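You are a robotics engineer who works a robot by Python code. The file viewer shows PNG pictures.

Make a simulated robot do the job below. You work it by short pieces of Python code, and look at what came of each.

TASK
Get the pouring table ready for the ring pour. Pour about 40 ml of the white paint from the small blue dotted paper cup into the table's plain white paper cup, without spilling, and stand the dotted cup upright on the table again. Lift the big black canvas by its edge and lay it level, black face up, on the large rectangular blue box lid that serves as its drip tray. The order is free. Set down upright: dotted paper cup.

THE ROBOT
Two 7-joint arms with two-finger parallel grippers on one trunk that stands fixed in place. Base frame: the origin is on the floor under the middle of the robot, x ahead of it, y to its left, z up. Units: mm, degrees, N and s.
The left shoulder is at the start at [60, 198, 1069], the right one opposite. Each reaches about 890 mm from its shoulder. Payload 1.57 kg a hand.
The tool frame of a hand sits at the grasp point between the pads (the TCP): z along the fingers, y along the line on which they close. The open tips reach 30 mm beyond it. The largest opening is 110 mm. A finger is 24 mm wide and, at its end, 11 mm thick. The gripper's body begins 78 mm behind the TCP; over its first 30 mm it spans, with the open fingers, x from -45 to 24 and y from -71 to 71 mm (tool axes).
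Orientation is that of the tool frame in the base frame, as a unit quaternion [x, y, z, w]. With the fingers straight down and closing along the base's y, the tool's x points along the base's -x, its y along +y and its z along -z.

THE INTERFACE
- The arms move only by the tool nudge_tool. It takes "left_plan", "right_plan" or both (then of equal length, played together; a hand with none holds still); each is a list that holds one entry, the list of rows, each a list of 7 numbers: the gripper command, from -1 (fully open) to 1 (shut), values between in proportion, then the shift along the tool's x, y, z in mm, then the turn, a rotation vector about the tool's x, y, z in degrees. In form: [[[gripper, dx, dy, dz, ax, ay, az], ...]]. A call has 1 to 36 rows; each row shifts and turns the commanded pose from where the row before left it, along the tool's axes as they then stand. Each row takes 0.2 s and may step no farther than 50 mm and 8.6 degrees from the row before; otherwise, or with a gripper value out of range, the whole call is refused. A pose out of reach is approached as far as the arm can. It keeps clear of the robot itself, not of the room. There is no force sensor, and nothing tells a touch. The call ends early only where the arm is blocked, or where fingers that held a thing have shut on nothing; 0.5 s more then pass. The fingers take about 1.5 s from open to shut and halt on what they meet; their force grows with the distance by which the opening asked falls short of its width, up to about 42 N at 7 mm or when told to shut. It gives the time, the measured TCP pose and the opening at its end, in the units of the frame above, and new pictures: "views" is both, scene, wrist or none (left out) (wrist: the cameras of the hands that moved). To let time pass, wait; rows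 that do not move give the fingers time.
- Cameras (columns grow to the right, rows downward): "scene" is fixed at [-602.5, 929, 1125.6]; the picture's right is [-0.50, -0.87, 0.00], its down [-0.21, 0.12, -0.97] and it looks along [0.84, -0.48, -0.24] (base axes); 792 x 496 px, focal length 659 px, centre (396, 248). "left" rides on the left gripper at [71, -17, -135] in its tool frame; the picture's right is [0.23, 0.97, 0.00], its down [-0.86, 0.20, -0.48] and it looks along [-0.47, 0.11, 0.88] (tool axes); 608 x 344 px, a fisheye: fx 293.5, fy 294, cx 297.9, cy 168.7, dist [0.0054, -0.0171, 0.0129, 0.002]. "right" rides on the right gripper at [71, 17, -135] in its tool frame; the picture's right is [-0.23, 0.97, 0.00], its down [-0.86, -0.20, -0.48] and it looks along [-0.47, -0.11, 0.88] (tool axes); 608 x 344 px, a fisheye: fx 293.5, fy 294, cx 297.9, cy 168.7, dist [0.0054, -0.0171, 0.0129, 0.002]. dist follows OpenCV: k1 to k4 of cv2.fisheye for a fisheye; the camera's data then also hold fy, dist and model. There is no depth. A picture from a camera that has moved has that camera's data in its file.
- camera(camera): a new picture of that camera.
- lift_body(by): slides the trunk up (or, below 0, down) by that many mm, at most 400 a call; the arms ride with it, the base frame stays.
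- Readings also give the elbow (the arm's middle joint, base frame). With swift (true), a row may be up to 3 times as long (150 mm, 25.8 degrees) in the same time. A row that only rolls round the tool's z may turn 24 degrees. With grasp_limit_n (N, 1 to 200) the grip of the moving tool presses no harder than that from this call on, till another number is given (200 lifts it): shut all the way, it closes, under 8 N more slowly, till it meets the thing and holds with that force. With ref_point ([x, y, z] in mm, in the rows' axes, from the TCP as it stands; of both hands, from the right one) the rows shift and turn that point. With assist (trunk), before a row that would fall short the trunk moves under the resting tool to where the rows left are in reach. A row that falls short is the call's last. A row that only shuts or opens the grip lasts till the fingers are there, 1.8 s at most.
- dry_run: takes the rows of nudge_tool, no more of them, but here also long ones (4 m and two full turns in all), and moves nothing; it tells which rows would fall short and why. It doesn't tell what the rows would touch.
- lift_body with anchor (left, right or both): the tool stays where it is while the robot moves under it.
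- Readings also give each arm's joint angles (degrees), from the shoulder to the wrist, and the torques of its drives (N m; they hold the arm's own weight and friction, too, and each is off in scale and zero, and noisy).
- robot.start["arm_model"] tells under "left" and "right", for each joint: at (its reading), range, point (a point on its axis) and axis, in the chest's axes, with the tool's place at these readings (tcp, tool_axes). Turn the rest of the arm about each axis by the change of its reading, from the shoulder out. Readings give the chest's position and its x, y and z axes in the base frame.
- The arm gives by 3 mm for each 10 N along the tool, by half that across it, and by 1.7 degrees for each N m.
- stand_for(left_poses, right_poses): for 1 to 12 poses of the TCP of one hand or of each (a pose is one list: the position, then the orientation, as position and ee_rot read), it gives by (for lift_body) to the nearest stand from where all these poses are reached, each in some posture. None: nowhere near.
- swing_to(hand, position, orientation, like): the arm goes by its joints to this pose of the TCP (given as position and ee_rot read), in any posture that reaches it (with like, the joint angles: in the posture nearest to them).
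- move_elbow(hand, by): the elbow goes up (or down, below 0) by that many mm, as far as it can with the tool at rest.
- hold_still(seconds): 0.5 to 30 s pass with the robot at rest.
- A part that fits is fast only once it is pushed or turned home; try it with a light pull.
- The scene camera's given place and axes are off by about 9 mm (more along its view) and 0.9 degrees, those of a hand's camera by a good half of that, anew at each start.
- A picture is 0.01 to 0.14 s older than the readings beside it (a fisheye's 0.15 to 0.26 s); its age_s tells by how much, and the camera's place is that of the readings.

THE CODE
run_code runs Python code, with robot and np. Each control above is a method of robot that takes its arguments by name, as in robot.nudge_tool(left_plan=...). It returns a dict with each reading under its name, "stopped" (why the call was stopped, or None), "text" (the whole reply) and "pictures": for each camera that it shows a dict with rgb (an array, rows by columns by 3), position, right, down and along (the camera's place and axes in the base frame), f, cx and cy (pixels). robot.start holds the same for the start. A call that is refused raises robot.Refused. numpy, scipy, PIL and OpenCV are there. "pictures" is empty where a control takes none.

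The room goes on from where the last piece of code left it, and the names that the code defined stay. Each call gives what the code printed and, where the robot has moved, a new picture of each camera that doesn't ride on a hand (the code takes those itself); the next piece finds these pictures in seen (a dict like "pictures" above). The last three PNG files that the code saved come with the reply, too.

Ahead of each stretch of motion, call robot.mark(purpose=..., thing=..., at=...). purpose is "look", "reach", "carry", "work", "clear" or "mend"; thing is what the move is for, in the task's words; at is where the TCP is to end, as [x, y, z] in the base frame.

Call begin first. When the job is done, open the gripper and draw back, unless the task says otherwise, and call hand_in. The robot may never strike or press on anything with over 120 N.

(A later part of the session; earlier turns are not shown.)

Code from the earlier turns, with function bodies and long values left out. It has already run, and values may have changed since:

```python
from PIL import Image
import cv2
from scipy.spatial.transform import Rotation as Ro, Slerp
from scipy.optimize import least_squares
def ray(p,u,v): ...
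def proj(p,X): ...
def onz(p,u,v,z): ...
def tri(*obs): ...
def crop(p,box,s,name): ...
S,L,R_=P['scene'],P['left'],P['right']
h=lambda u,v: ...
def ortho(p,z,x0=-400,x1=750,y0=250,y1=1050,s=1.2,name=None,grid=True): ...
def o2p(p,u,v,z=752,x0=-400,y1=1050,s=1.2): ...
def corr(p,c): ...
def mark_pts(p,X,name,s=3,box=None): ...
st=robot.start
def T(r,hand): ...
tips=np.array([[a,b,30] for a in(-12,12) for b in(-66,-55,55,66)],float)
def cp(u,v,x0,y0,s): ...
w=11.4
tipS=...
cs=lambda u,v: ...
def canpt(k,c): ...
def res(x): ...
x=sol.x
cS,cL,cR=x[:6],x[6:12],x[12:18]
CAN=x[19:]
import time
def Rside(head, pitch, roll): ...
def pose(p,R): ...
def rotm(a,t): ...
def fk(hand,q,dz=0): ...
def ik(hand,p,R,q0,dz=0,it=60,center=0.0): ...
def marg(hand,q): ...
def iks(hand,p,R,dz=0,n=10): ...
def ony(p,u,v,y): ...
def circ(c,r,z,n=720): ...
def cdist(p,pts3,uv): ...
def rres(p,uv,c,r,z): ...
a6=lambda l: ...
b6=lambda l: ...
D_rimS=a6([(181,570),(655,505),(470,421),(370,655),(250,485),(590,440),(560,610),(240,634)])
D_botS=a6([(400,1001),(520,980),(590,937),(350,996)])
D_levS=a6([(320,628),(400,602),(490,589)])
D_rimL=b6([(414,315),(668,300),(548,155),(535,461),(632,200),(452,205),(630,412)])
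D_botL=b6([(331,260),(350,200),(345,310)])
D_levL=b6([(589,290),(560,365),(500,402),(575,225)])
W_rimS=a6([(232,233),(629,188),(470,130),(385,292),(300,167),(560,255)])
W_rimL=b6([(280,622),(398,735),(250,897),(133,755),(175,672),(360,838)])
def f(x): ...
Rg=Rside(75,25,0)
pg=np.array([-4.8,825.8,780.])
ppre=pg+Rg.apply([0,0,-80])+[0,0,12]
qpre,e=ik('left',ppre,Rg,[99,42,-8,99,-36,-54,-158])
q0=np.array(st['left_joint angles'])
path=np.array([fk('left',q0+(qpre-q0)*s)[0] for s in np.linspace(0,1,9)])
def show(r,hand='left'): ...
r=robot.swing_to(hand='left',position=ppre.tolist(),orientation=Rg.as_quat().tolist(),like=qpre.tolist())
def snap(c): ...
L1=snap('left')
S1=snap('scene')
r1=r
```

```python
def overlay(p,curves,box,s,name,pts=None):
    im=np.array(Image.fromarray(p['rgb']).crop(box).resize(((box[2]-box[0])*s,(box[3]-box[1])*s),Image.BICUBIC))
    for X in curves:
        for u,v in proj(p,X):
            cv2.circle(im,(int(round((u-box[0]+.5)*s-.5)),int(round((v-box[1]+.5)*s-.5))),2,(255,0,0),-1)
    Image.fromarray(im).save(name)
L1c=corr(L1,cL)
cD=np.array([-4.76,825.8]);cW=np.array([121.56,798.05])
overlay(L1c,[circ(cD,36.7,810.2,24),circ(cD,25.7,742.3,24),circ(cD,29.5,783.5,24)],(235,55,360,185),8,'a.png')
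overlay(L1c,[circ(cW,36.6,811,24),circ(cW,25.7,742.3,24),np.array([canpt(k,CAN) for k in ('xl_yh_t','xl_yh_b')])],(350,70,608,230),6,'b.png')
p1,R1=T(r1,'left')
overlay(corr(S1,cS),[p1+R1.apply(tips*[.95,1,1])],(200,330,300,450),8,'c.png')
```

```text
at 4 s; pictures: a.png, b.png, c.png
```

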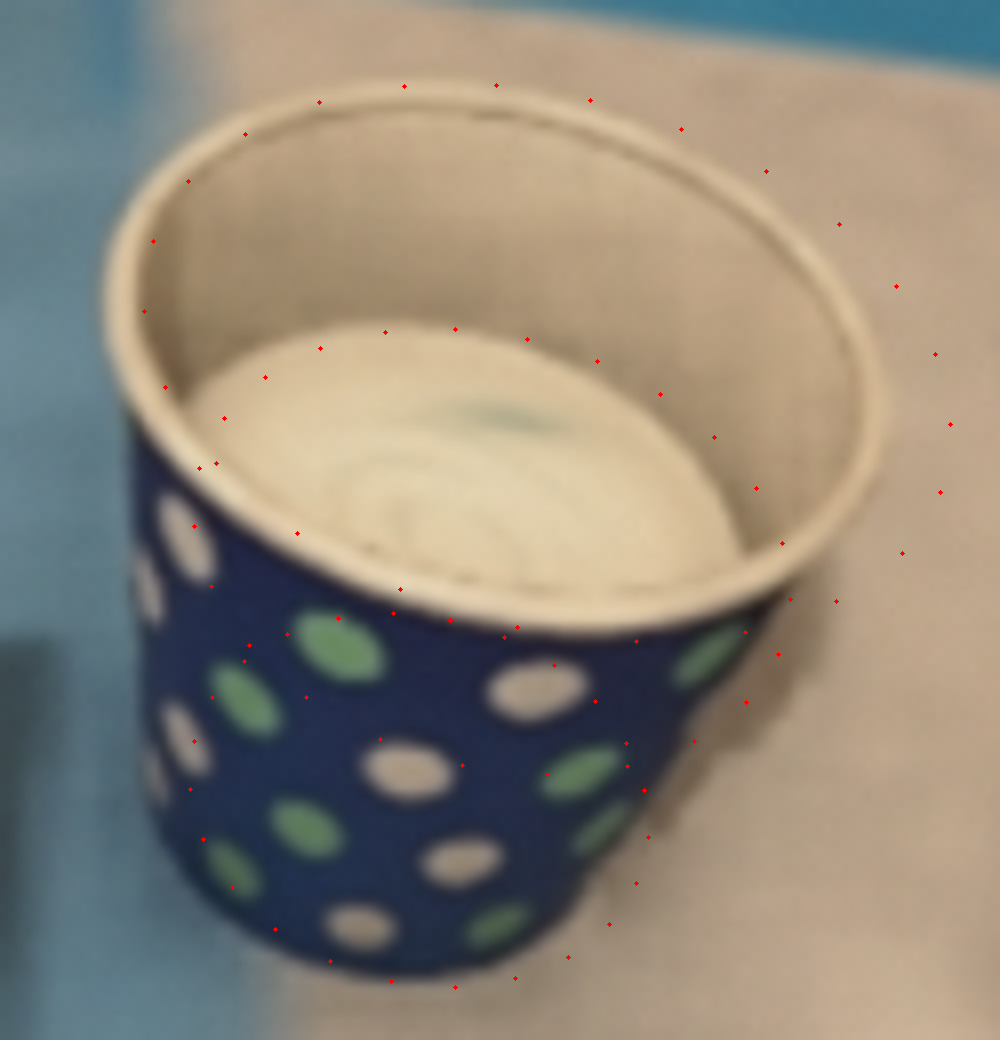

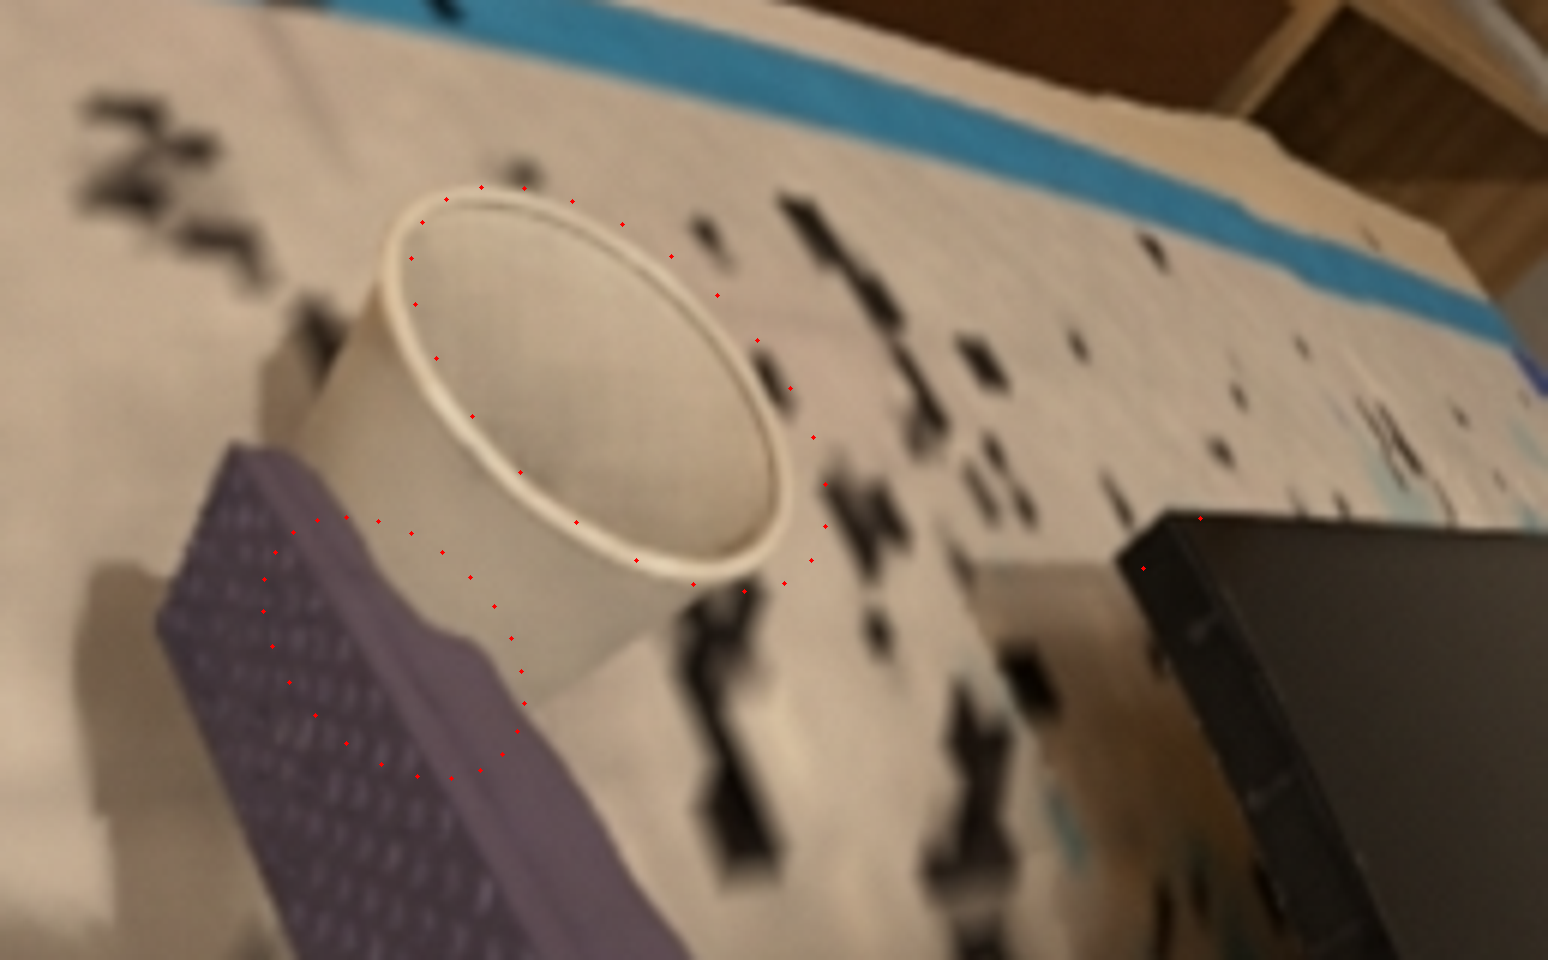

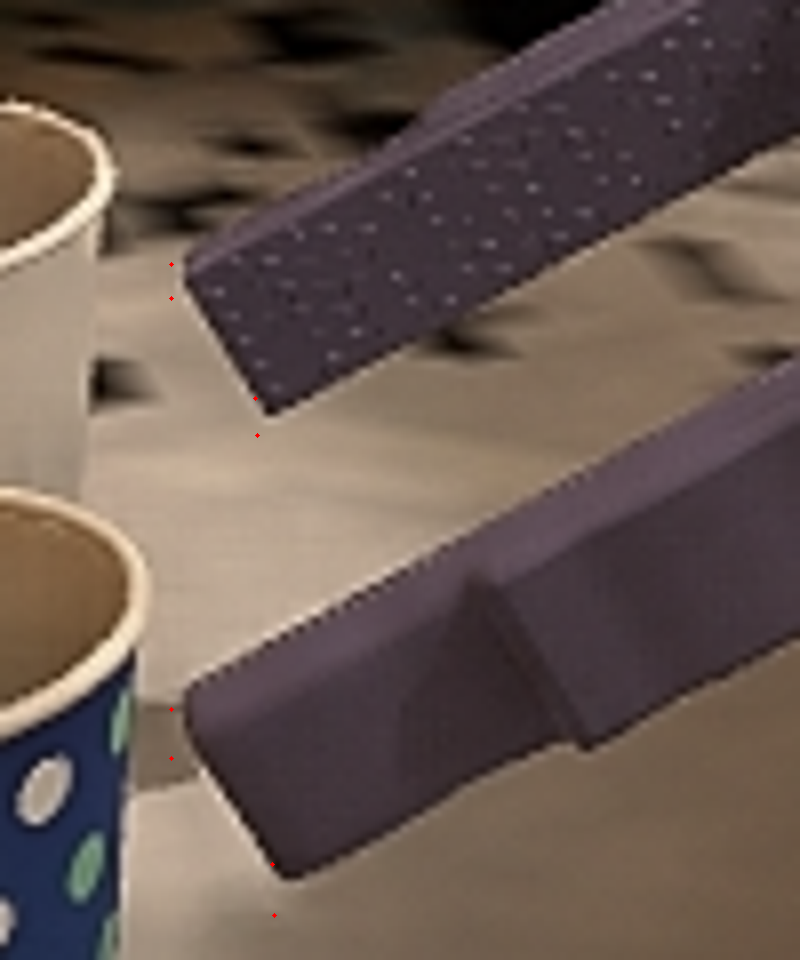

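```python
a8=lambda l:[cp(u,v,235,55,8) for u,v in l]; b6_=lambda l:[cp(u,v,350,70,6) for u,v in l]
D_rim1=a8([(103,300),(150,183),(280,102),(430,79),(600,105),(770,200),(887,400),(840,535),(720,615),(590,636),(400,601),(240,522),(135,412)])
D_bot1=a8([(160,845),(230,920),(320,965),(410,979),(500,962),(570,912)])
D_lev1=a8([(200,390),(280,343),(400,322),(520,342),(620,395),(700,470),(745,545)])
D_in1=a8([(138,290),(430,110),(858,400),(590,598),(240,480),(720,195)])
W_rim1=b6_([(381,275),(420,202),(490,186),(600,222),(715,315),(793,485),(765,560),(700,581),(600,552),(480,462),(410,365)])
MS1=[(cp(1168,511,350,70,6),'xl_yh_t'),(cp(1116,561,350,70,6),'xl_yh_b')]
tipS+= [(p1+R1.apply(a),cp(*b,200,330,8)) for a,b in [((w,55,30),(181,283)),((-w,55,30),(269,418)),((w,-55,30),(183,692))]]
def res2(x):
    Sc,Lc,L1c=corr(S,x[:6]),corr(L,x[6:12]),corr(corr(L1,x[6:12]),x[36:42]);zt=x[18]
    cd,cw=x[26:28],x[28:30];zr,rr_,rb,zl,rl_,ri=x[30:36]
    r=[res(x[:26]),x[36:39]/.7,x[39:42]/.15]
    for cam,a,b,c,d,sg in ((Sc,D_rimS,D_botS,D_levS,W_rimS,1.2),(Lc,D_rimL,D_botL,D_levL,W_rimL,1.),(L1c,D_rim1,D_bot1,D_lev1,W_rim1,.6)):
        r+=[rres(cam,a,cd,rr_,zr)/sg,rres(cam,b,cd,rb,zt)/sg,rres(cam,c,cd,rl_,zl)/sg,rres(cam,d,cw,rr_,zr)/sg]
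    r.append(rres(L1c,D_in1,cd,ri,zr))
    for uv,k in MS1:r.append(proj(L1c,canpt(k,x[19:26]))[0]-uv)
    return np.concatenate(r)
sol=least_squares(res2,np.r_[x,cD,cW,810,36,25,783,30,33,np.zeros(6)]);x2=sol.x
print(x2[:6],x2[6:12],x2[12:18],'ZT',x2[18],'CAN',x2[19:26],'cups',x2[26:36],x2[36:],np.sqrt(np.mean(sol.fun**2)))
cS,cL,cR=x2[:6],x2[6:12],x2[12:18];ZT=x2[18];CAN=x2[19:26];cD=x2[26:28];cW=x2[28:30];ZR,RR,RB,ZL,RL,RI=x2[30:36]
Sc,Lc,Rc,L1c=corr(S,cS),corr(L,cL),corr(R_,cR),corr(L1,cL)
overlay(corr(L1c,x2[36:42]),[circ(cD,RR,ZR,24),circ(cD,RB,ZT,24),circ(cD,RL,ZL,24)],(235,55,360,185),8,'a.png')
print('cup in tool',R1.inv().apply(np.r_[cD,ZR]-p1))
```

```text
[ 4.16  3.8  -5.28 -0.71 -0.67 -0.57] [-0.59  2.72  3.66 -0.41  0.06 -0.16] [ 0.98 -0.44  4.38  0.04  0.24 -0.2 ] ZT 740.0929862755588 CAN [451.35 599.7  810.2  350.42 355.49  16.68  -0.13] cups [ -6.85 827.78 121.61 800.35 809.15  36.71  25.72 781.85  30.04  32.92] [ 1.08 -0.19 -0.19 -0.15  0.09  0.1 ] 0.6636710102336142
cup in tool [14.83 -2.64 72.51]
at 4 s; pictures: a.png
```

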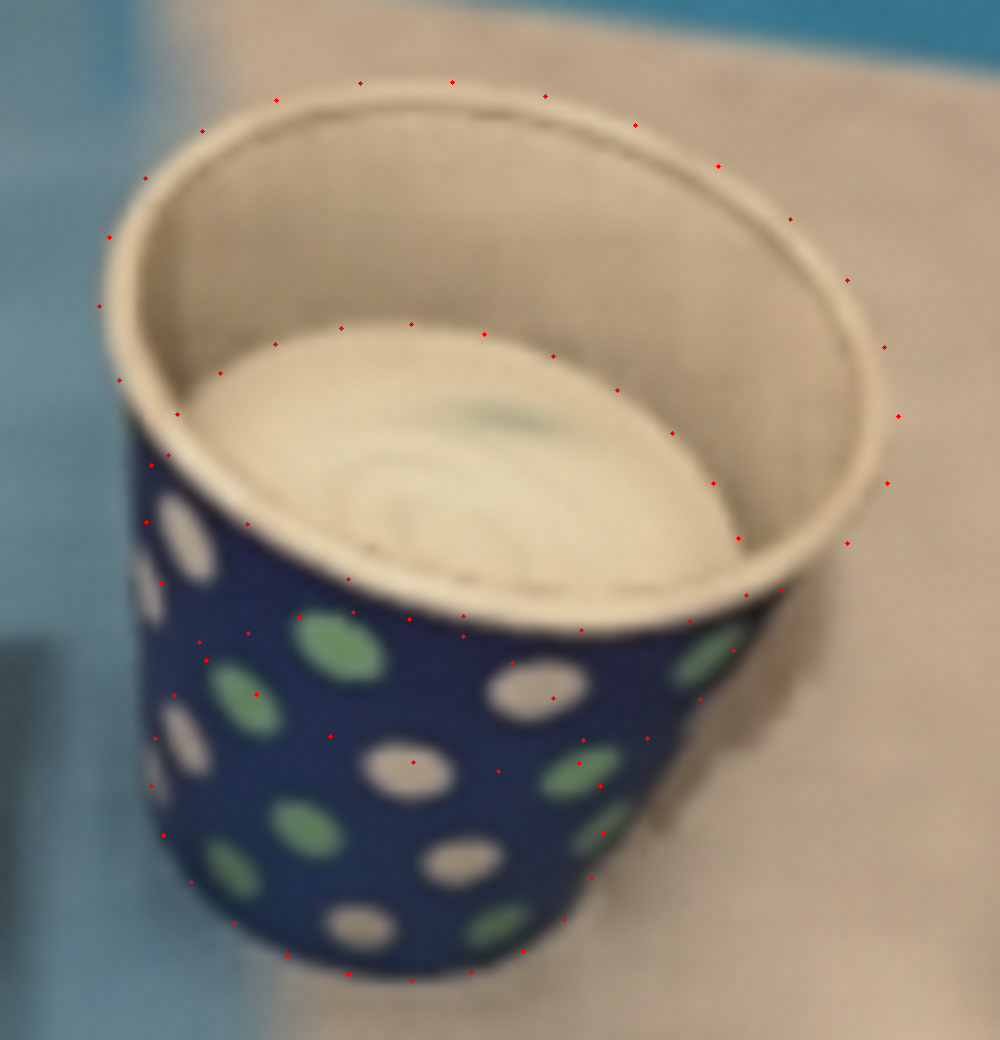

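```python
cur={'left':T(r1,'left'),'right':T(r1,'right')}
def gw(wd): return float(np.clip(1-2*wd/110,-1,1))
def ease(n):
    s=np.arange(1,n+1)/n;return s*s*(3-2*s)
def line(a,b,n,e=True):
    sl=Slerp([0,1],Ro.concatenate([a[1],b[1]]));ss=ease(n) if e else np.arange(1,n+1)/n
    return [(a[0]+(np.array(b[0])-a[0])*s,sl(s)) for s in ss]
def rows(start,poses,g):
    p,R=start;out=[];g=np.broadcast_to(g,len(poses))
    for (p2,R2),gg in zip(poses,g):
        out.append([float(gg)]+R.inv().apply(p2-p).tolist()+np.degrees((R.inv()*R2).as_rotvec()).tolist());p,R=p2,R2
    return out
def go(hand,poses,g,start=None,**k):
    global last
    r=robot.nudge_tool(**{hand+'_plan':[rows(start or cur[hand],poses,g)]},**k)
    for h_ in cur:
        if h_+'_position' in r: cur[h_]=T(r,h_)
    last=r;show(r,hand);print(' err',(cur[hand][0]-poses[-1][0]).round(1),np.degrees((cur[hand][1]*poses[-1][1].inv()).as_rotvec()).round(2))
    return r
def dry(hand,poses,g=0,start=None):
    r=robot.dry_run(**{hand+'_plan':[rows(start or cur[hand],poses,g)]});print(r['text']);return r
pg=np.array([-7.3,828,777.5])
ps=line(cur['left'],(pg,Rg),7)
dry('left',ps)
r=go('left',ps+[ps[-1]],[-1,-1,gw(105),gw(100),gw(95),gw(90),gw(85),1],grasp_limit_n=9)
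print(r['text'])
L2=snap('left');r2=r
overlay(corr(L2,cL),[circ(cD,RR,ZR,24),circ(cD,RL,ZL,24)],(180,40,440,260),5,'a.png')
```

```text
every row is in reach
None t 8.3 [ -8.7 826.2 777.2] w 60.1 [  96.4   43.2  -11.7   98.9  -36.2  -56.1 -156.4] tq [1.61, -17.59, -0.97, -3.88, 0.25, -0.81, -0.11]
 head 74.8 pitch 24.6 x [0.105, 0.404, 0.909] y [0.965, -0.261, 0.004]
 err [-1.4 -1.8 -0.3] [ 0.27 -0.33 -0.11]
time: 8.3
left_position: [-8.7, 826.2, 777.2]
left_ee_rot: [0.668, 0.513, 0.43, -0.327]
left_width: 60.1
left_joint angles: [96.4, 43.2, -11.7, 98.9, -36.2, -56.1, -156.4]
left_joint torques: [1.61, -17.59, -0.97, -3.88, 0.25, -0.81, -0.11]
left_elbow: [25.6, 487.0, 1177.2]
right_position: [389.2, 34.8, 1077.1]
right_ee_rot: [0.0, 1.0, -0.001, 0.0]
right_width: 110.0
right_joint angles: [-61.7, 20.2, -23.0, 98.8, -7.9, 75.4, 41.9]
right_joint torques: [-3.22, -8.34, 0.47, -6.82, -0.12, 0.04, -0.08]
right_elbow: [138.3, -186.9, 1370.3]
left joints allow a turn about the tool's z of: [100.0, -350.0]
trunk travel left (down, up): [-517.0, 73.0]
chest position: [0.8, 2.6, 1069.3]
chest axes: [[1.0, 0.0, -0.0002], [0.0, 1.0, -0.0017], [0.0002, 0.0017, 1.0]]
at 8 s; pictures: scene, a.png
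```

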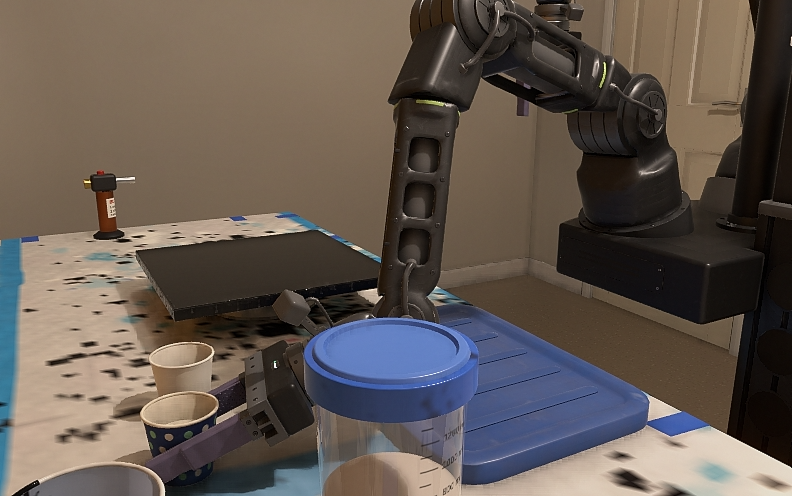

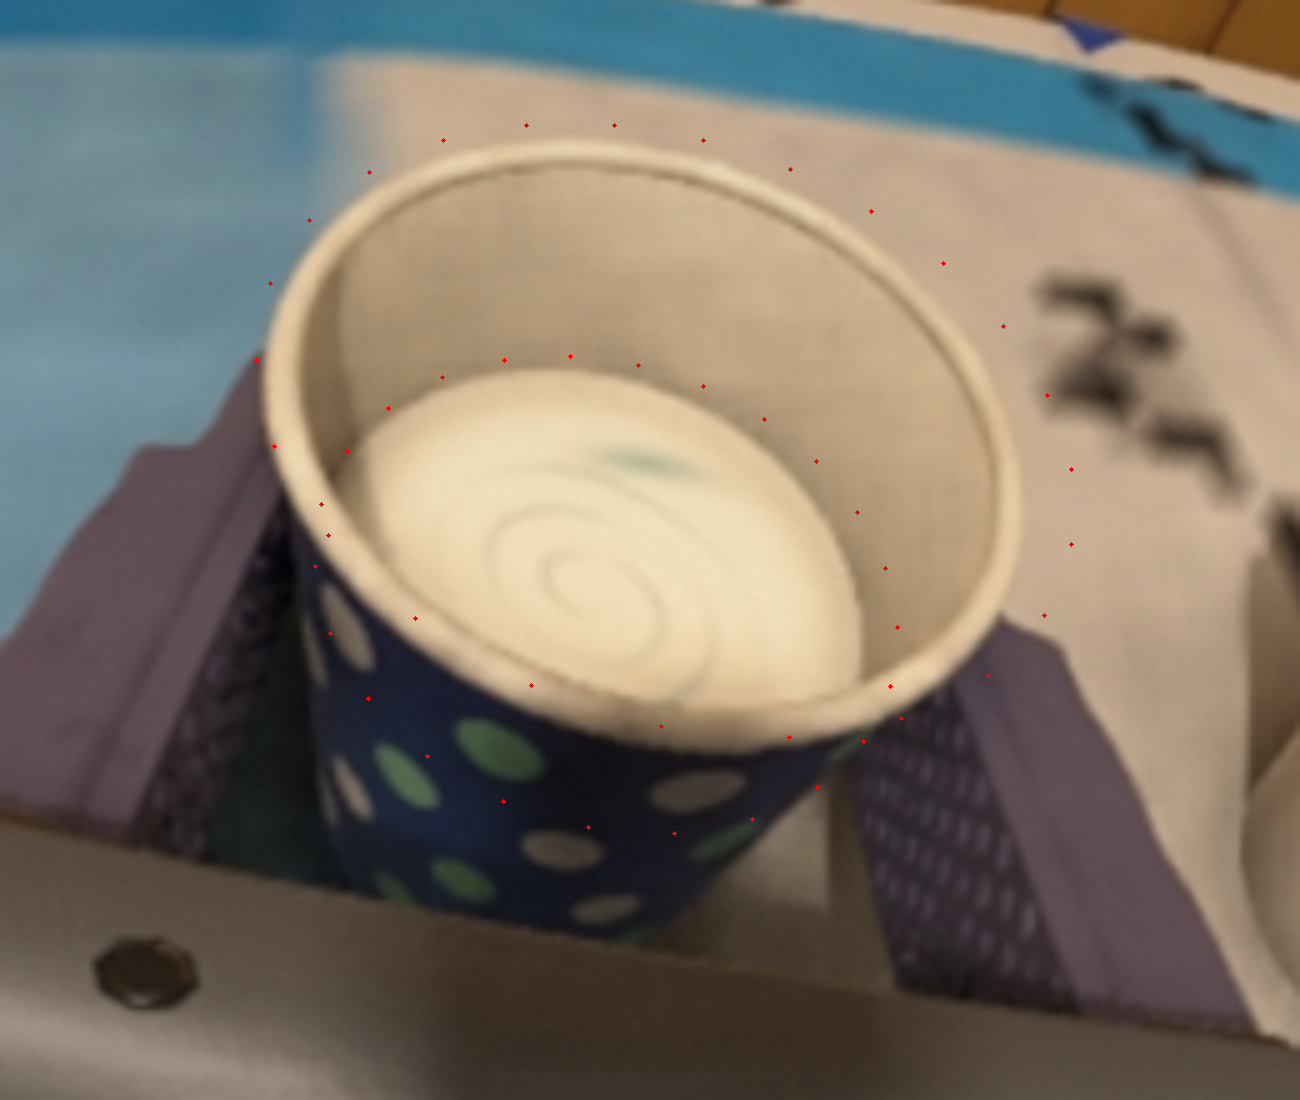

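```python
a5=lambda l:[cp(u,v,180,40,5) for u,v in l]
D_rim2=a5([(264,380),(300,272),(400,182),(570,140),(750,175),(900,268),(995,395),(1022,500),(1000,610),(920,700),(760,752),(600,730),(450,662),(330,560),(280,470)])
D_in2=a5([(298,375),(345,252),(450,182),(580,166),(750,203),(890,295),(975,410),(994,510),(950,620),(860,688),(740,709),(600,685),(450,614),(345,512)])
D_lev2=a5([(360,445),(440,388),(540,369),(650,390),(750,450),(825,535),(862,650)])
def tres(p,uv,c,r,t=0,n=np.array([0,0,1.])):
    # signed distance ray-to-ring minus tube radius t (t<0: inner silhouette)
    out=[]
    for u,v in uv:
        o,d=ray(p,u,v);X=o+d*((c-o)@n)/(d@n)
        for k in range(4):
            e=X-c;e-=n*(e@n);e/=np.linalg.norm(e);Q=c+r*e;tg=np.cross(n,e)
            ab=np.linalg.lstsq(np.c_[tg,-d],o-Q,rcond=None)[0];X=Q+tg*ab[0]*.6
        m=np.cross(tg,d);m/=np.linalg.norm(m);m*=np.sign(m@e)
        out.append((o-Q)@m-t)
    return np.array(out)
def res3(x):
    Sc,Lc,L1c,L2c=corr(S,x[:6]),corr(L,x[6:12]),corr(corr(L1,x[6:12]),x[36:42]),corr(L2,x[6:12]);zt=x[18]
    cd,cw=x[26:28],x[28:30];zr,rr_,rb,zl,rl_,tb=x[30:36];cd2=x[42:44];dz=x[44]
    r=[res(x[:26]),x[36:39]/.8,x[39:42]/.2,(cd2-cd)/1.5,[dz/.8]]
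    for cam,a,b,c,d,sg in ((Sc,D_rimS,D_botS,D_levS,W_rimS,.7),(Lc,D_rimL,D_botL,D_levL,W_rimL,1.),(L1c,D_rim1,D_bot1,D_lev1,W_rim1,.4)):
        r+=[tres(cam,a,np.r_[cd,zr],rr_,tb)/sg,tres(cam,b,np.r_[cd,zt],rb)/sg,tres(cam,c,np.r_[cd,zl],rl_)/sg,tres(cam,d,np.r_[cw,zr+x[45]],rr_+x[46],tb)/sg]
    r+=[tres(L1c,D_in1,np.r_[cd,zr],rr_,-tb)/.4,tres(L2c,D_rim2,np.r_[cd2,zr+dz],rr_,tb)/.3,tres(L2c,D_in2,np.r_[cd2,zr+dz],rr_,-tb)/.3,tres(L2c,D_lev2,np.r_[cd2,zl+dz],rl_)/.3]
    for uv,k in MS1:r.append(proj(L1c,canpt(k,x[19:26]))[0]-uv)
    return np.concatenate(r)
xi=np.r_[x2,cD,0,0,0];xi[31]=35;xi[35]=1.5
sol=least_squares(res3,xi,max_nfev=8);x3=sol.x
print(x3[:6],x3[6:12],x3[12:18],'ZT',x3[18],'CAN',x3[19:26],'cups',x3[26:36],x3[36:],np.sqrt(np.mean(sol.fun**2)))
cS,cL,cR=x3[:6],x3[6:12],x3[12:18];ZT=x3[18];CAN=x3[19:26];cD=x3[42:44];cW=x3[28:30];ZR,RR,RB,ZL,RL,TB=x3[30:36]
p2,R2=T(r2,'left');rimT=R2.inv().apply(np.r_[cD,ZR+x3[44]]-p2);upT=R2.inv().apply([0,0,1]);print(rimT,upT)
def vols(H,rb,rt):
    g=np.arange(-36,36,.5)+.25;zz=np.arange(0,H,.25)+.125
    X,Z=np.meshgrid(g,zz);Rr=rb+(rt-rb)*Z/H;W=2*np.sqrt(np.maximum(Rr**2-X**2,0))*.125/1000
    return X,Z,W
H=ZR+TB-ZT-2;X,Z,W=vols(H,RB-.8,RR-1)
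V0=W[Z<ZL-ZT-2].sum();print('H',H,'cap',W.sum(),'V0',V0)
for th in range(38,62,2):
    a=np.radians(th);print(th,round(V0-W[(Z-H)*np.cos(a)-(X-(RR-1))*np.sin(a)<0].sum(),1),end=' | ')
```

```text
[ 7.48  5.66 -6.9  -0.59 -0.9  -0.51] [-0.25  1.1   2.45 -0.89  0.01 -0.54] [ 0.67 -0.86  4.26 -0.12  0.32 -0.08] ZT 739.0250423671489 CAN [452.84 601.11 810.6  352.01 356.12  16.92   0.02] cups [ -6.5  828.12 121.69 800.66 807.82  34.62  26.32 780.54  29.55   1.42] [  1.25  -0.02   1.2   -0.19   0.1    0.08  -7.25 830.52  -3.12   1.04
  -0.11] 0.9745208857745321
[26.89  0.39 -7.34] [ 0.91  0.   -0.42]
H 68.21812396464759 cap 188.68609985684873 V0 96.58484554302476
38 -10.4 | 40 -5.1 | 42 0.3 | 44 5.9 | 46 11.8 | 48 18.0 | 50 24.6 | 52 31.1 | 54 37.6 | 56 43.8 | 58 49.8 | 60 55.5 |
at 8 s; pictures: none, as the robot has not moved
```

```python
S2=snap('scene')
def side(ps,box,s,name):
    ims=[np.array(Image.fromarray(p['rgb']).crop(box).resize(((box[2]-box[0])*s,(box[3]-box[1])*s),Image.BICUBIC)) for p in ps]
    Image.fromarray(np.hstack(ims)).save(name)
side([S1,S2],(130,380,230,496),8,'a.png')
L2c=corr(L2,x2[6:12])
a=ortho(corr(L1,x2[6:12]),808,-60,50,775,885,6,grid=False);b=ortho(L2c,808,-60,50,775,885,6,grid=False)
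Image.fromarray(np.hstack([a,b])).save('b.png')
```

```text
at 8 s; pictures: a.png, b.png
```

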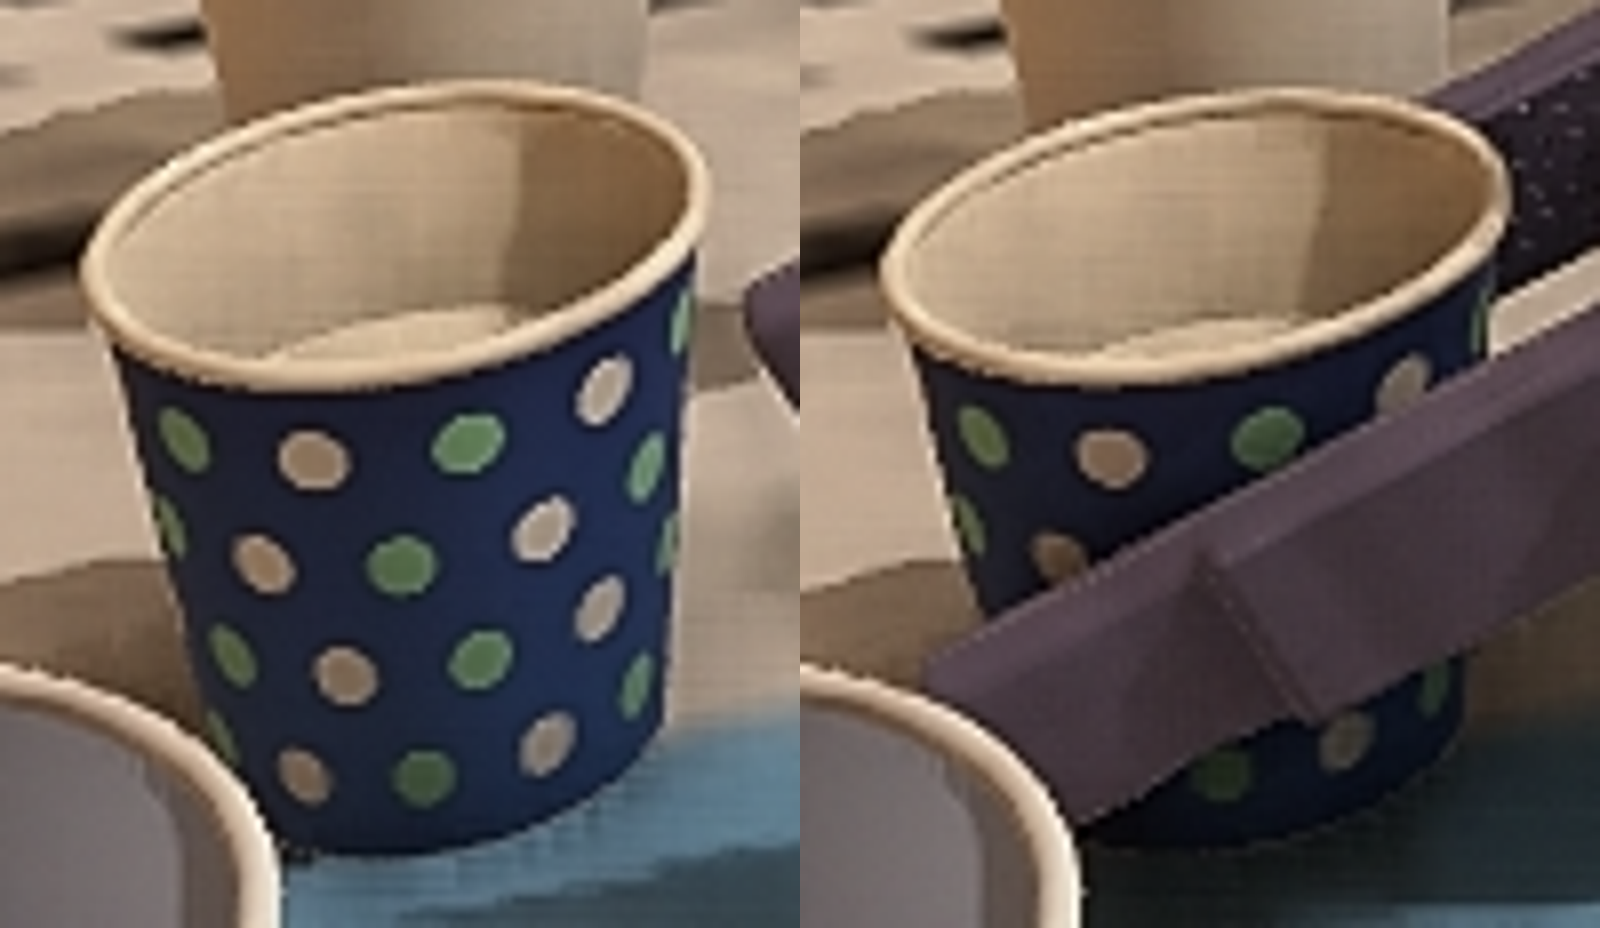

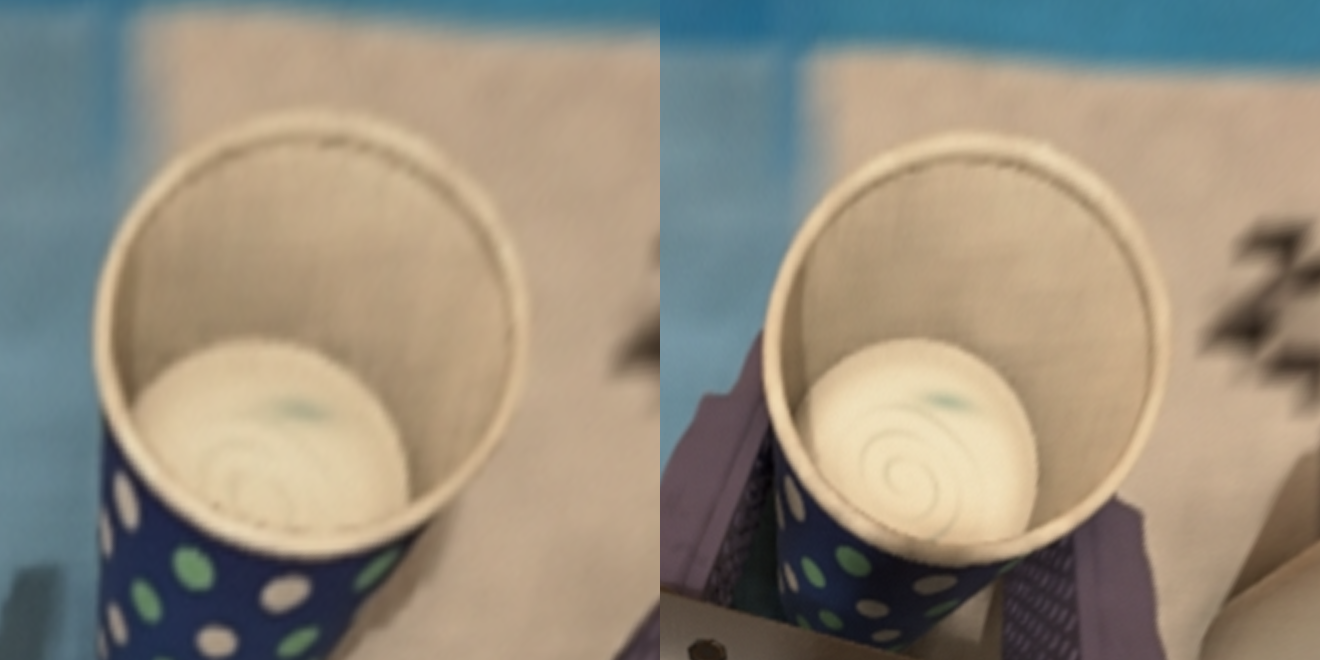

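```python
n2=len(D_rim2)+len(D_in2)+len(D_lev2)
def res4(x):
    r=res3(x);r[-4-n2:-4]=0;return r
sol=least_squares(res4,xi,max_nfev=6);x3=sol.x
print(x3[:6],x3[6:12],x3[12:18],'ZT',x3[18],'CAN',x3[19:26],'cups',x3[26:36],x3[36:],np.sqrt(np.mean(sol.fun**2)))
cS,cL,cR=x3[:6],x3[6:12],x3[12:18];ZT=x3[18];CAN=x3[19:26];cD=x3[26:28];cW=x3[28:30];ZR,RR,RB,ZL,RL,TB=x3[30:36]
Sc,Lc,Rc=corr(S,cS),corr(L,cL),corr(R_,cR)
rimT=R2.inv().apply(np.r_[cD,ZR]-p2);print(rimT);rimT[1]=0
fwT=np.cross([0,1,0],upT);fwT*=np.sign(fwT[2]);lipT=rimT+fwT*(RR+.5);PG=24.6
def pourpose(th,hd=40,back=10,up=None):
    if up is None: up=np.interp(th,[30,40,48,56,65],[47,34,28,24,22])
    d=np.array([np.cos(np.radians(hd)),np.sin(np.radians(hd)),0]);R=Rside(hd,PG+th,0)
    return np.r_[cW,ZR+1+up]-back*d-R.apply(lipT),R
def clear(ps):
    out=[]
    for p,R in ps:
        Q=R.inv().apply(circ(cW,36,ZR+1,90)-p);e=Q-rimT;hh=e@upT;rad=np.linalg.norm(e-np.outer(hh,upT),axis=1)
        hc=np.clip(hh,-69,0);d1=np.hypot(np.maximum(rad-(35+hc*.135),0),hh-hc)
        Qa=np.abs(Q*[1,1,0])+Q*[0,0,1];d2=np.linalg.norm(Qa-np.clip(Qa,[0,30,-78],[12,45,30]),axis=1)
        d3=np.linalg.norm(Q-np.clip(Q,[-45,-60,-125],[24,60,-78]),axis=1)
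        out.append(round(min(d1.min(),d2.min(),d3.min())))
    return out
def bez(a,ctrl,b,n,rot=(0,1)):
    P_=[a[0]]+[np.array(c,float) for c in ctrl]+[np.array(b[0],float)];sl=Slerp([0,1],Ro.concatenate([a[1],b[1]]));out=[]
    for s in ease(n):
        Q=P_
        while len(Q)>1:Q=[Q[i]*(1-s)+Q[i+1]*s for i in range(len(Q)-1)]
        u=np.clip((s-rot[0])/(rot[1]-rot[0]),0,1)
        out.append((Q[0],sl(u)))
    return out
e30=pourpose(32)
carry=bez(cur['left'],[cur['left'][0]+[0,0,75],e30[0]+[-35,0,8]],e30,20,(.15,1))
print(e30[0],clear(carry));tilt=[pourpose(t) for t in range(34,62,2)];print(clear(tilt))
dry('left',carry+tilt,1);
```

```text
[ 4.32  5.3  -4.93 -0.61 -0.68 -0.5 ] [-0.79  2.85  4.02 -0.39  0.11 -0.15] [ 0.82 -0.55  4.33 -0.01  0.29 -0.17] ZT 740.5278486419026 CAN [451.27 599.75 811.1  351.55 354.98  16.77  -0.2 ] cups [ -6.72 827.98 120.91 799.92 808.9   34.83  25.9  781.9   30.1    1.43] [  1.02  -0.23  -0.34  -0.1    0.16   0.05  -6.72 827.98   0.     0.94
  -0.35] 0.5186037916800019
[ 29.74   1.59 -11.19]
[ 75.99 762.22 847.28] [54, 53, 51, 49, 47, 42, 36, 29, 23, 19, 18, 18, 20, 21, 19, 15, 13, 11, 9, 9]
[9, 9, 8, 8, 8, 9, 9, 9, 9, 10, 10, 10, 11, 12]
every row is in reach
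at 8 s; pictures: scene
```

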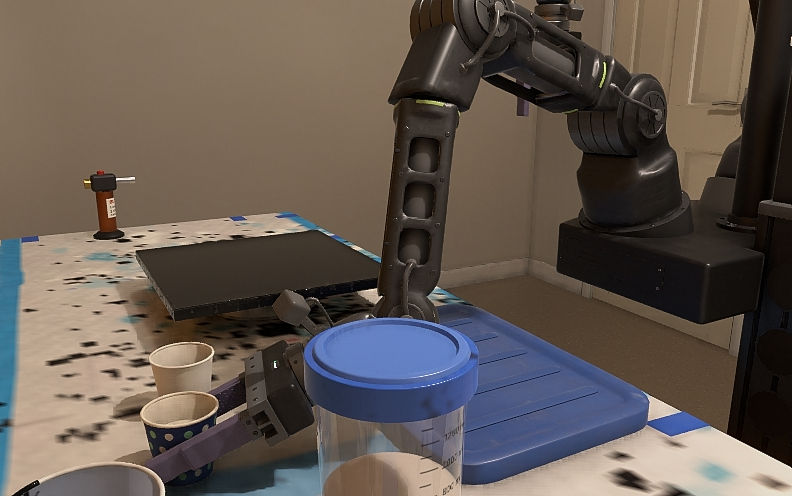

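```python
e30=pourpose(32,up=50)
carry=bez(cur['left'],[cur['left'][0]+[0,0,80],e30[0]+[-35,0,8]],e30,20,(.15,1))
robot.mark(purpose='carry',thing='small blue dotted paper cup',at=e30[0].tolist())
r=go('left',carry,1);r3=r
L3=snap('left');S3=snap('scene')
def cupcurves(n=24):
    p,R=cur['left'];a=np.linspace(0,2*np.pi,n,endpoint=False)
    return p+R.apply(rimT+np.outer(np.cos(a),fwT)*RR+np.outer(np.sin(a),[0,1,0])*(RR-2))
side([L2,L3],(200,0,420,240),4,'a.png')
overlay(corr(L3,cL),[circ(cW,RR,ZR,24),circ(cW,25,ZT+2,24)],(220,0,400,130),7,'b.png')
overlay(corr(S3,cS),[cupcurves()],(130,260,290,430),6,'c.png')
```

```text
None t 12.6 [ 76.2 763.2 851.3] w 55.1 [  85.6   22.4  -18.9   95.8 -115.2  -44.  -107.9] tq [0.69, -16.4, -0.33, -6.4, 0.41, -0.28, -0.11]
 head 39.6 pitch 56.7 x [0.643, 0.533, 0.55] y [0.638, -0.77, 0.001]
 err [ 0.2  1.  -1.6] [-0.06  0.01 -0.34]
at 13 s; pictures: scene, a.png, b.png, c.png
```

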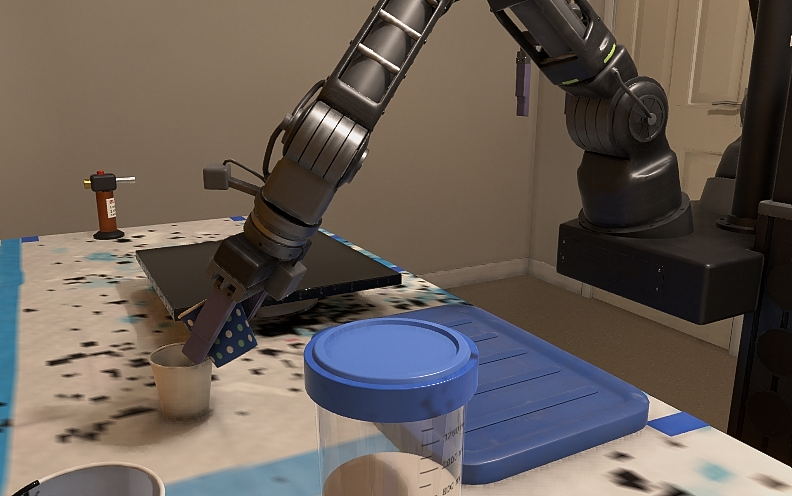

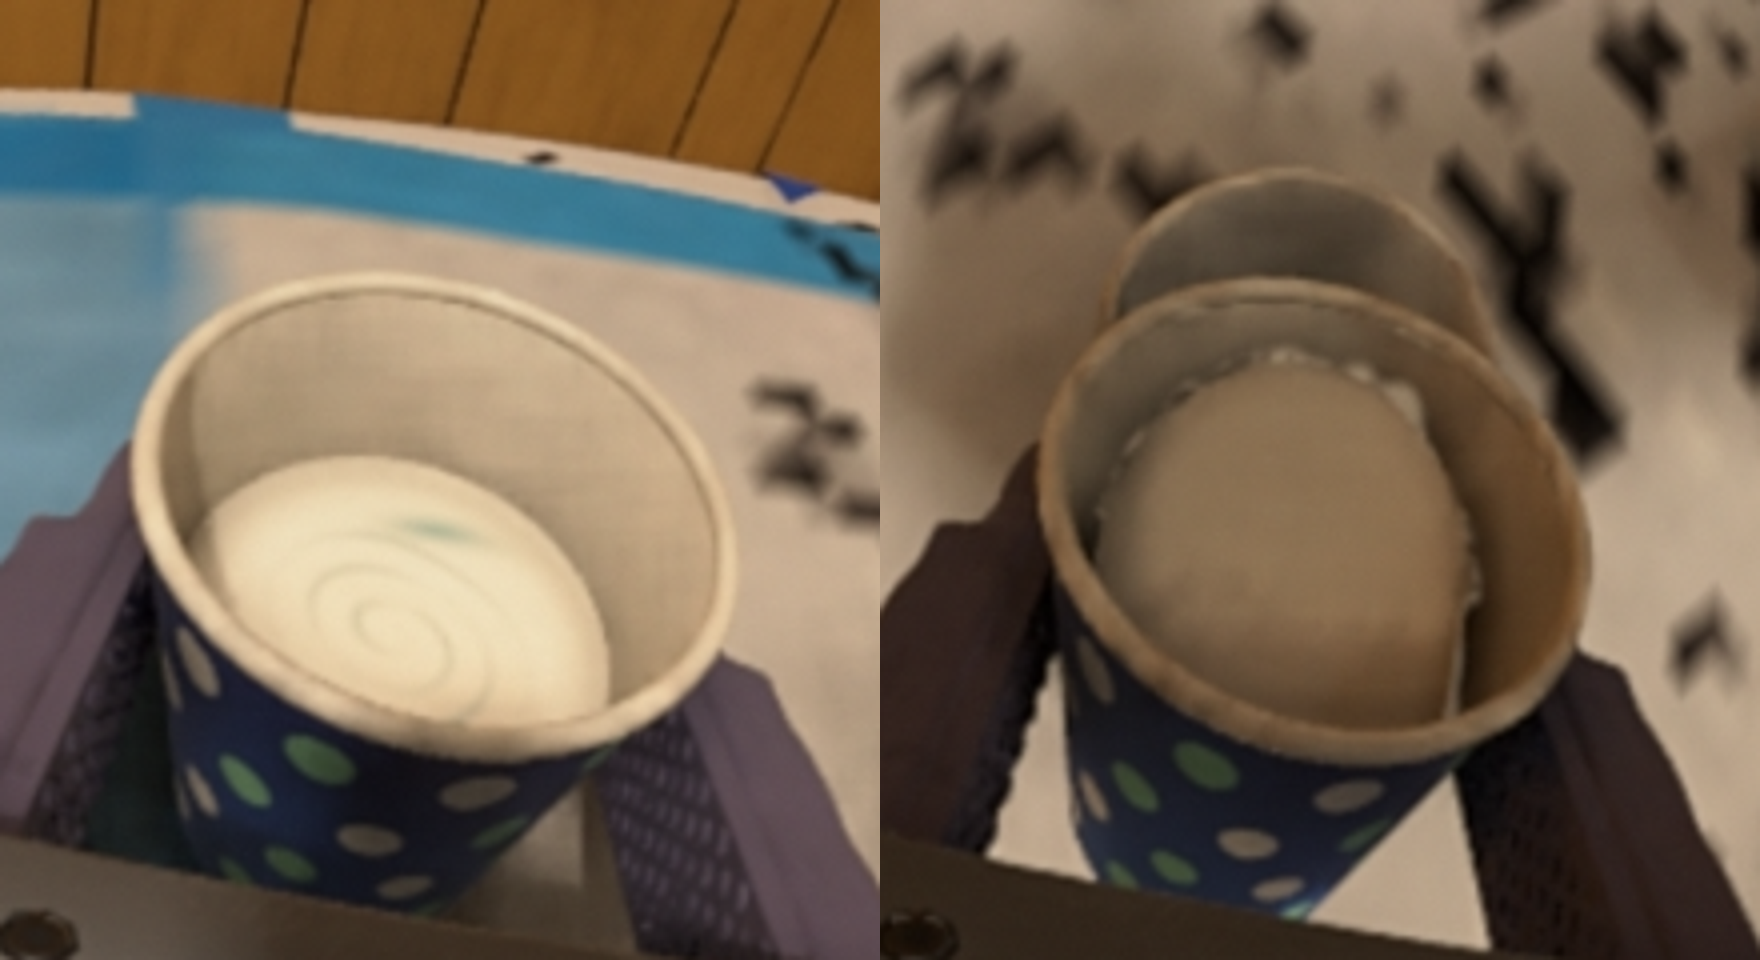

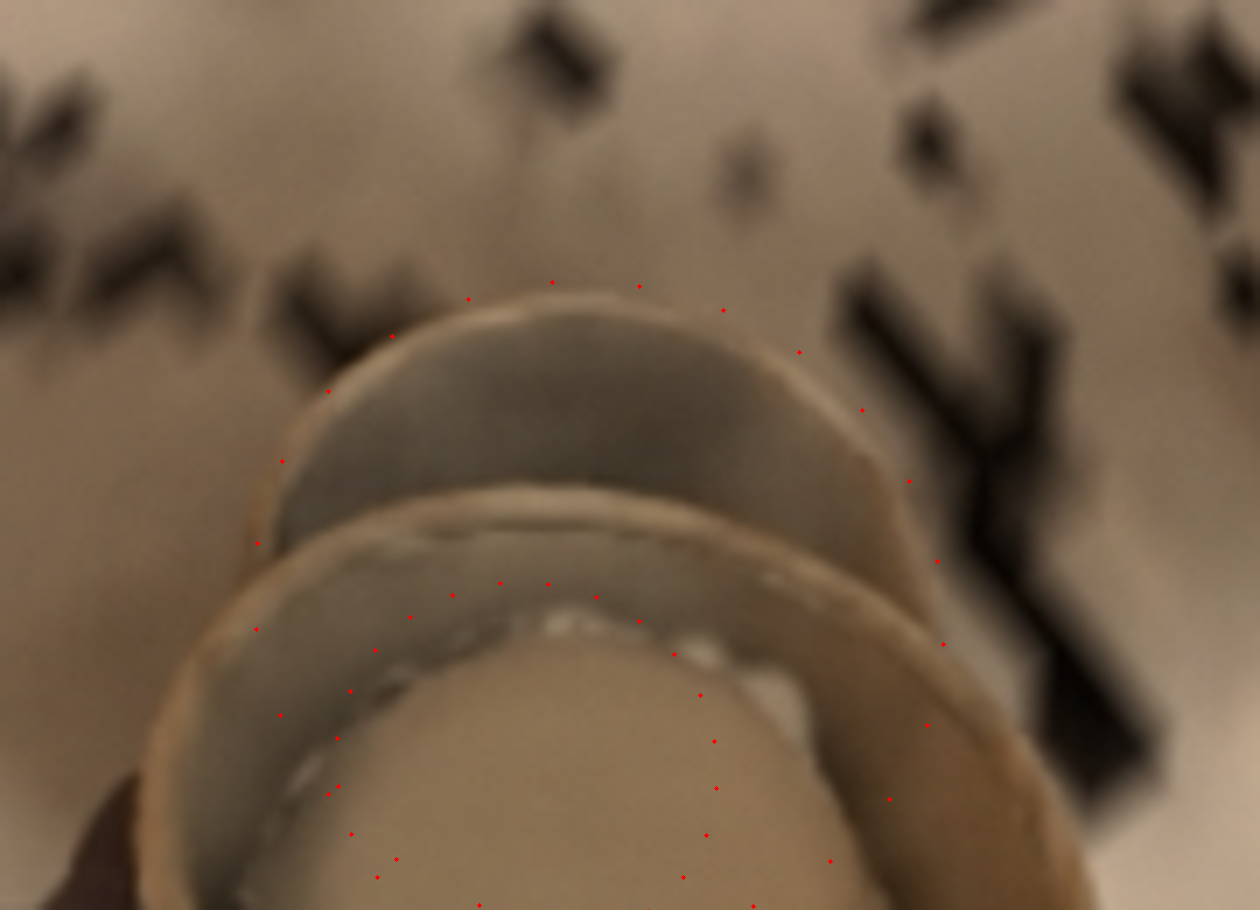

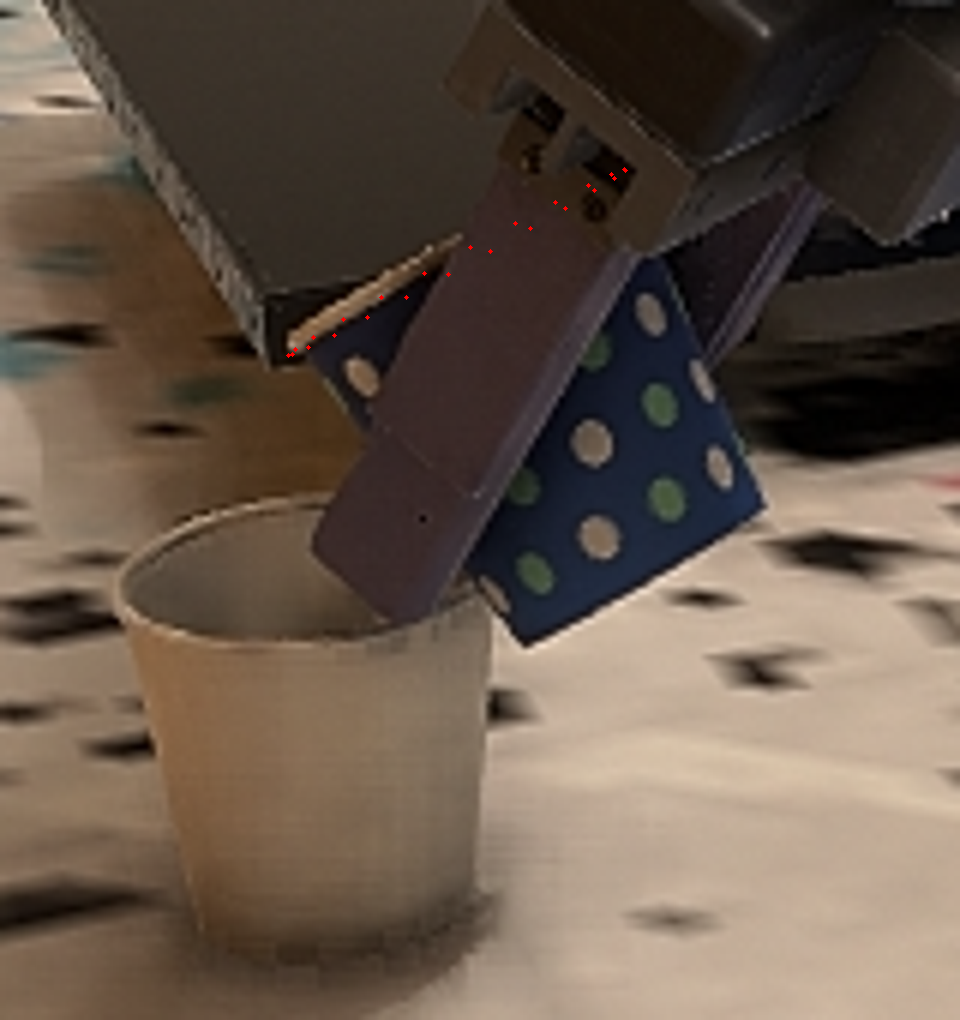

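```python
rr0=robot.camera(camera='left');print(rr0['text'])
time.sleep(1.0)
rr1=robot.camera(camera='left');print(rr1['text'])
side([L3,rr1['pictures']['left']],(200,0,420,240),4,'a.png')
# paint edge distance from the lip, and lip position in the hand
L3c=corr(L3,cL);p3,R3=cur['left']
def intool(cam,pR,uv):
    o,d=ray(cam,*uv);o=pR[1].inv().apply(o-pR[0]);d=pR[1].inv().apply(d);return o,d
for hh in (0,3,6,9,12,15):
    X=p3+R3.apply(rimT+fwT*(RR-.8-.135*hh)-upT*hh);print(hh,(proj(L3c,X)[0]-[220,0])*7)
```

```text
taken
taken
0 [678.1  483.89]
3 [667.66 518.12]
6 [657.4  551.77]
9 [647.34 584.84]
12 [637.47 617.32]
15 [627.79 649.22]
at 15 s; pictures: a.png
```

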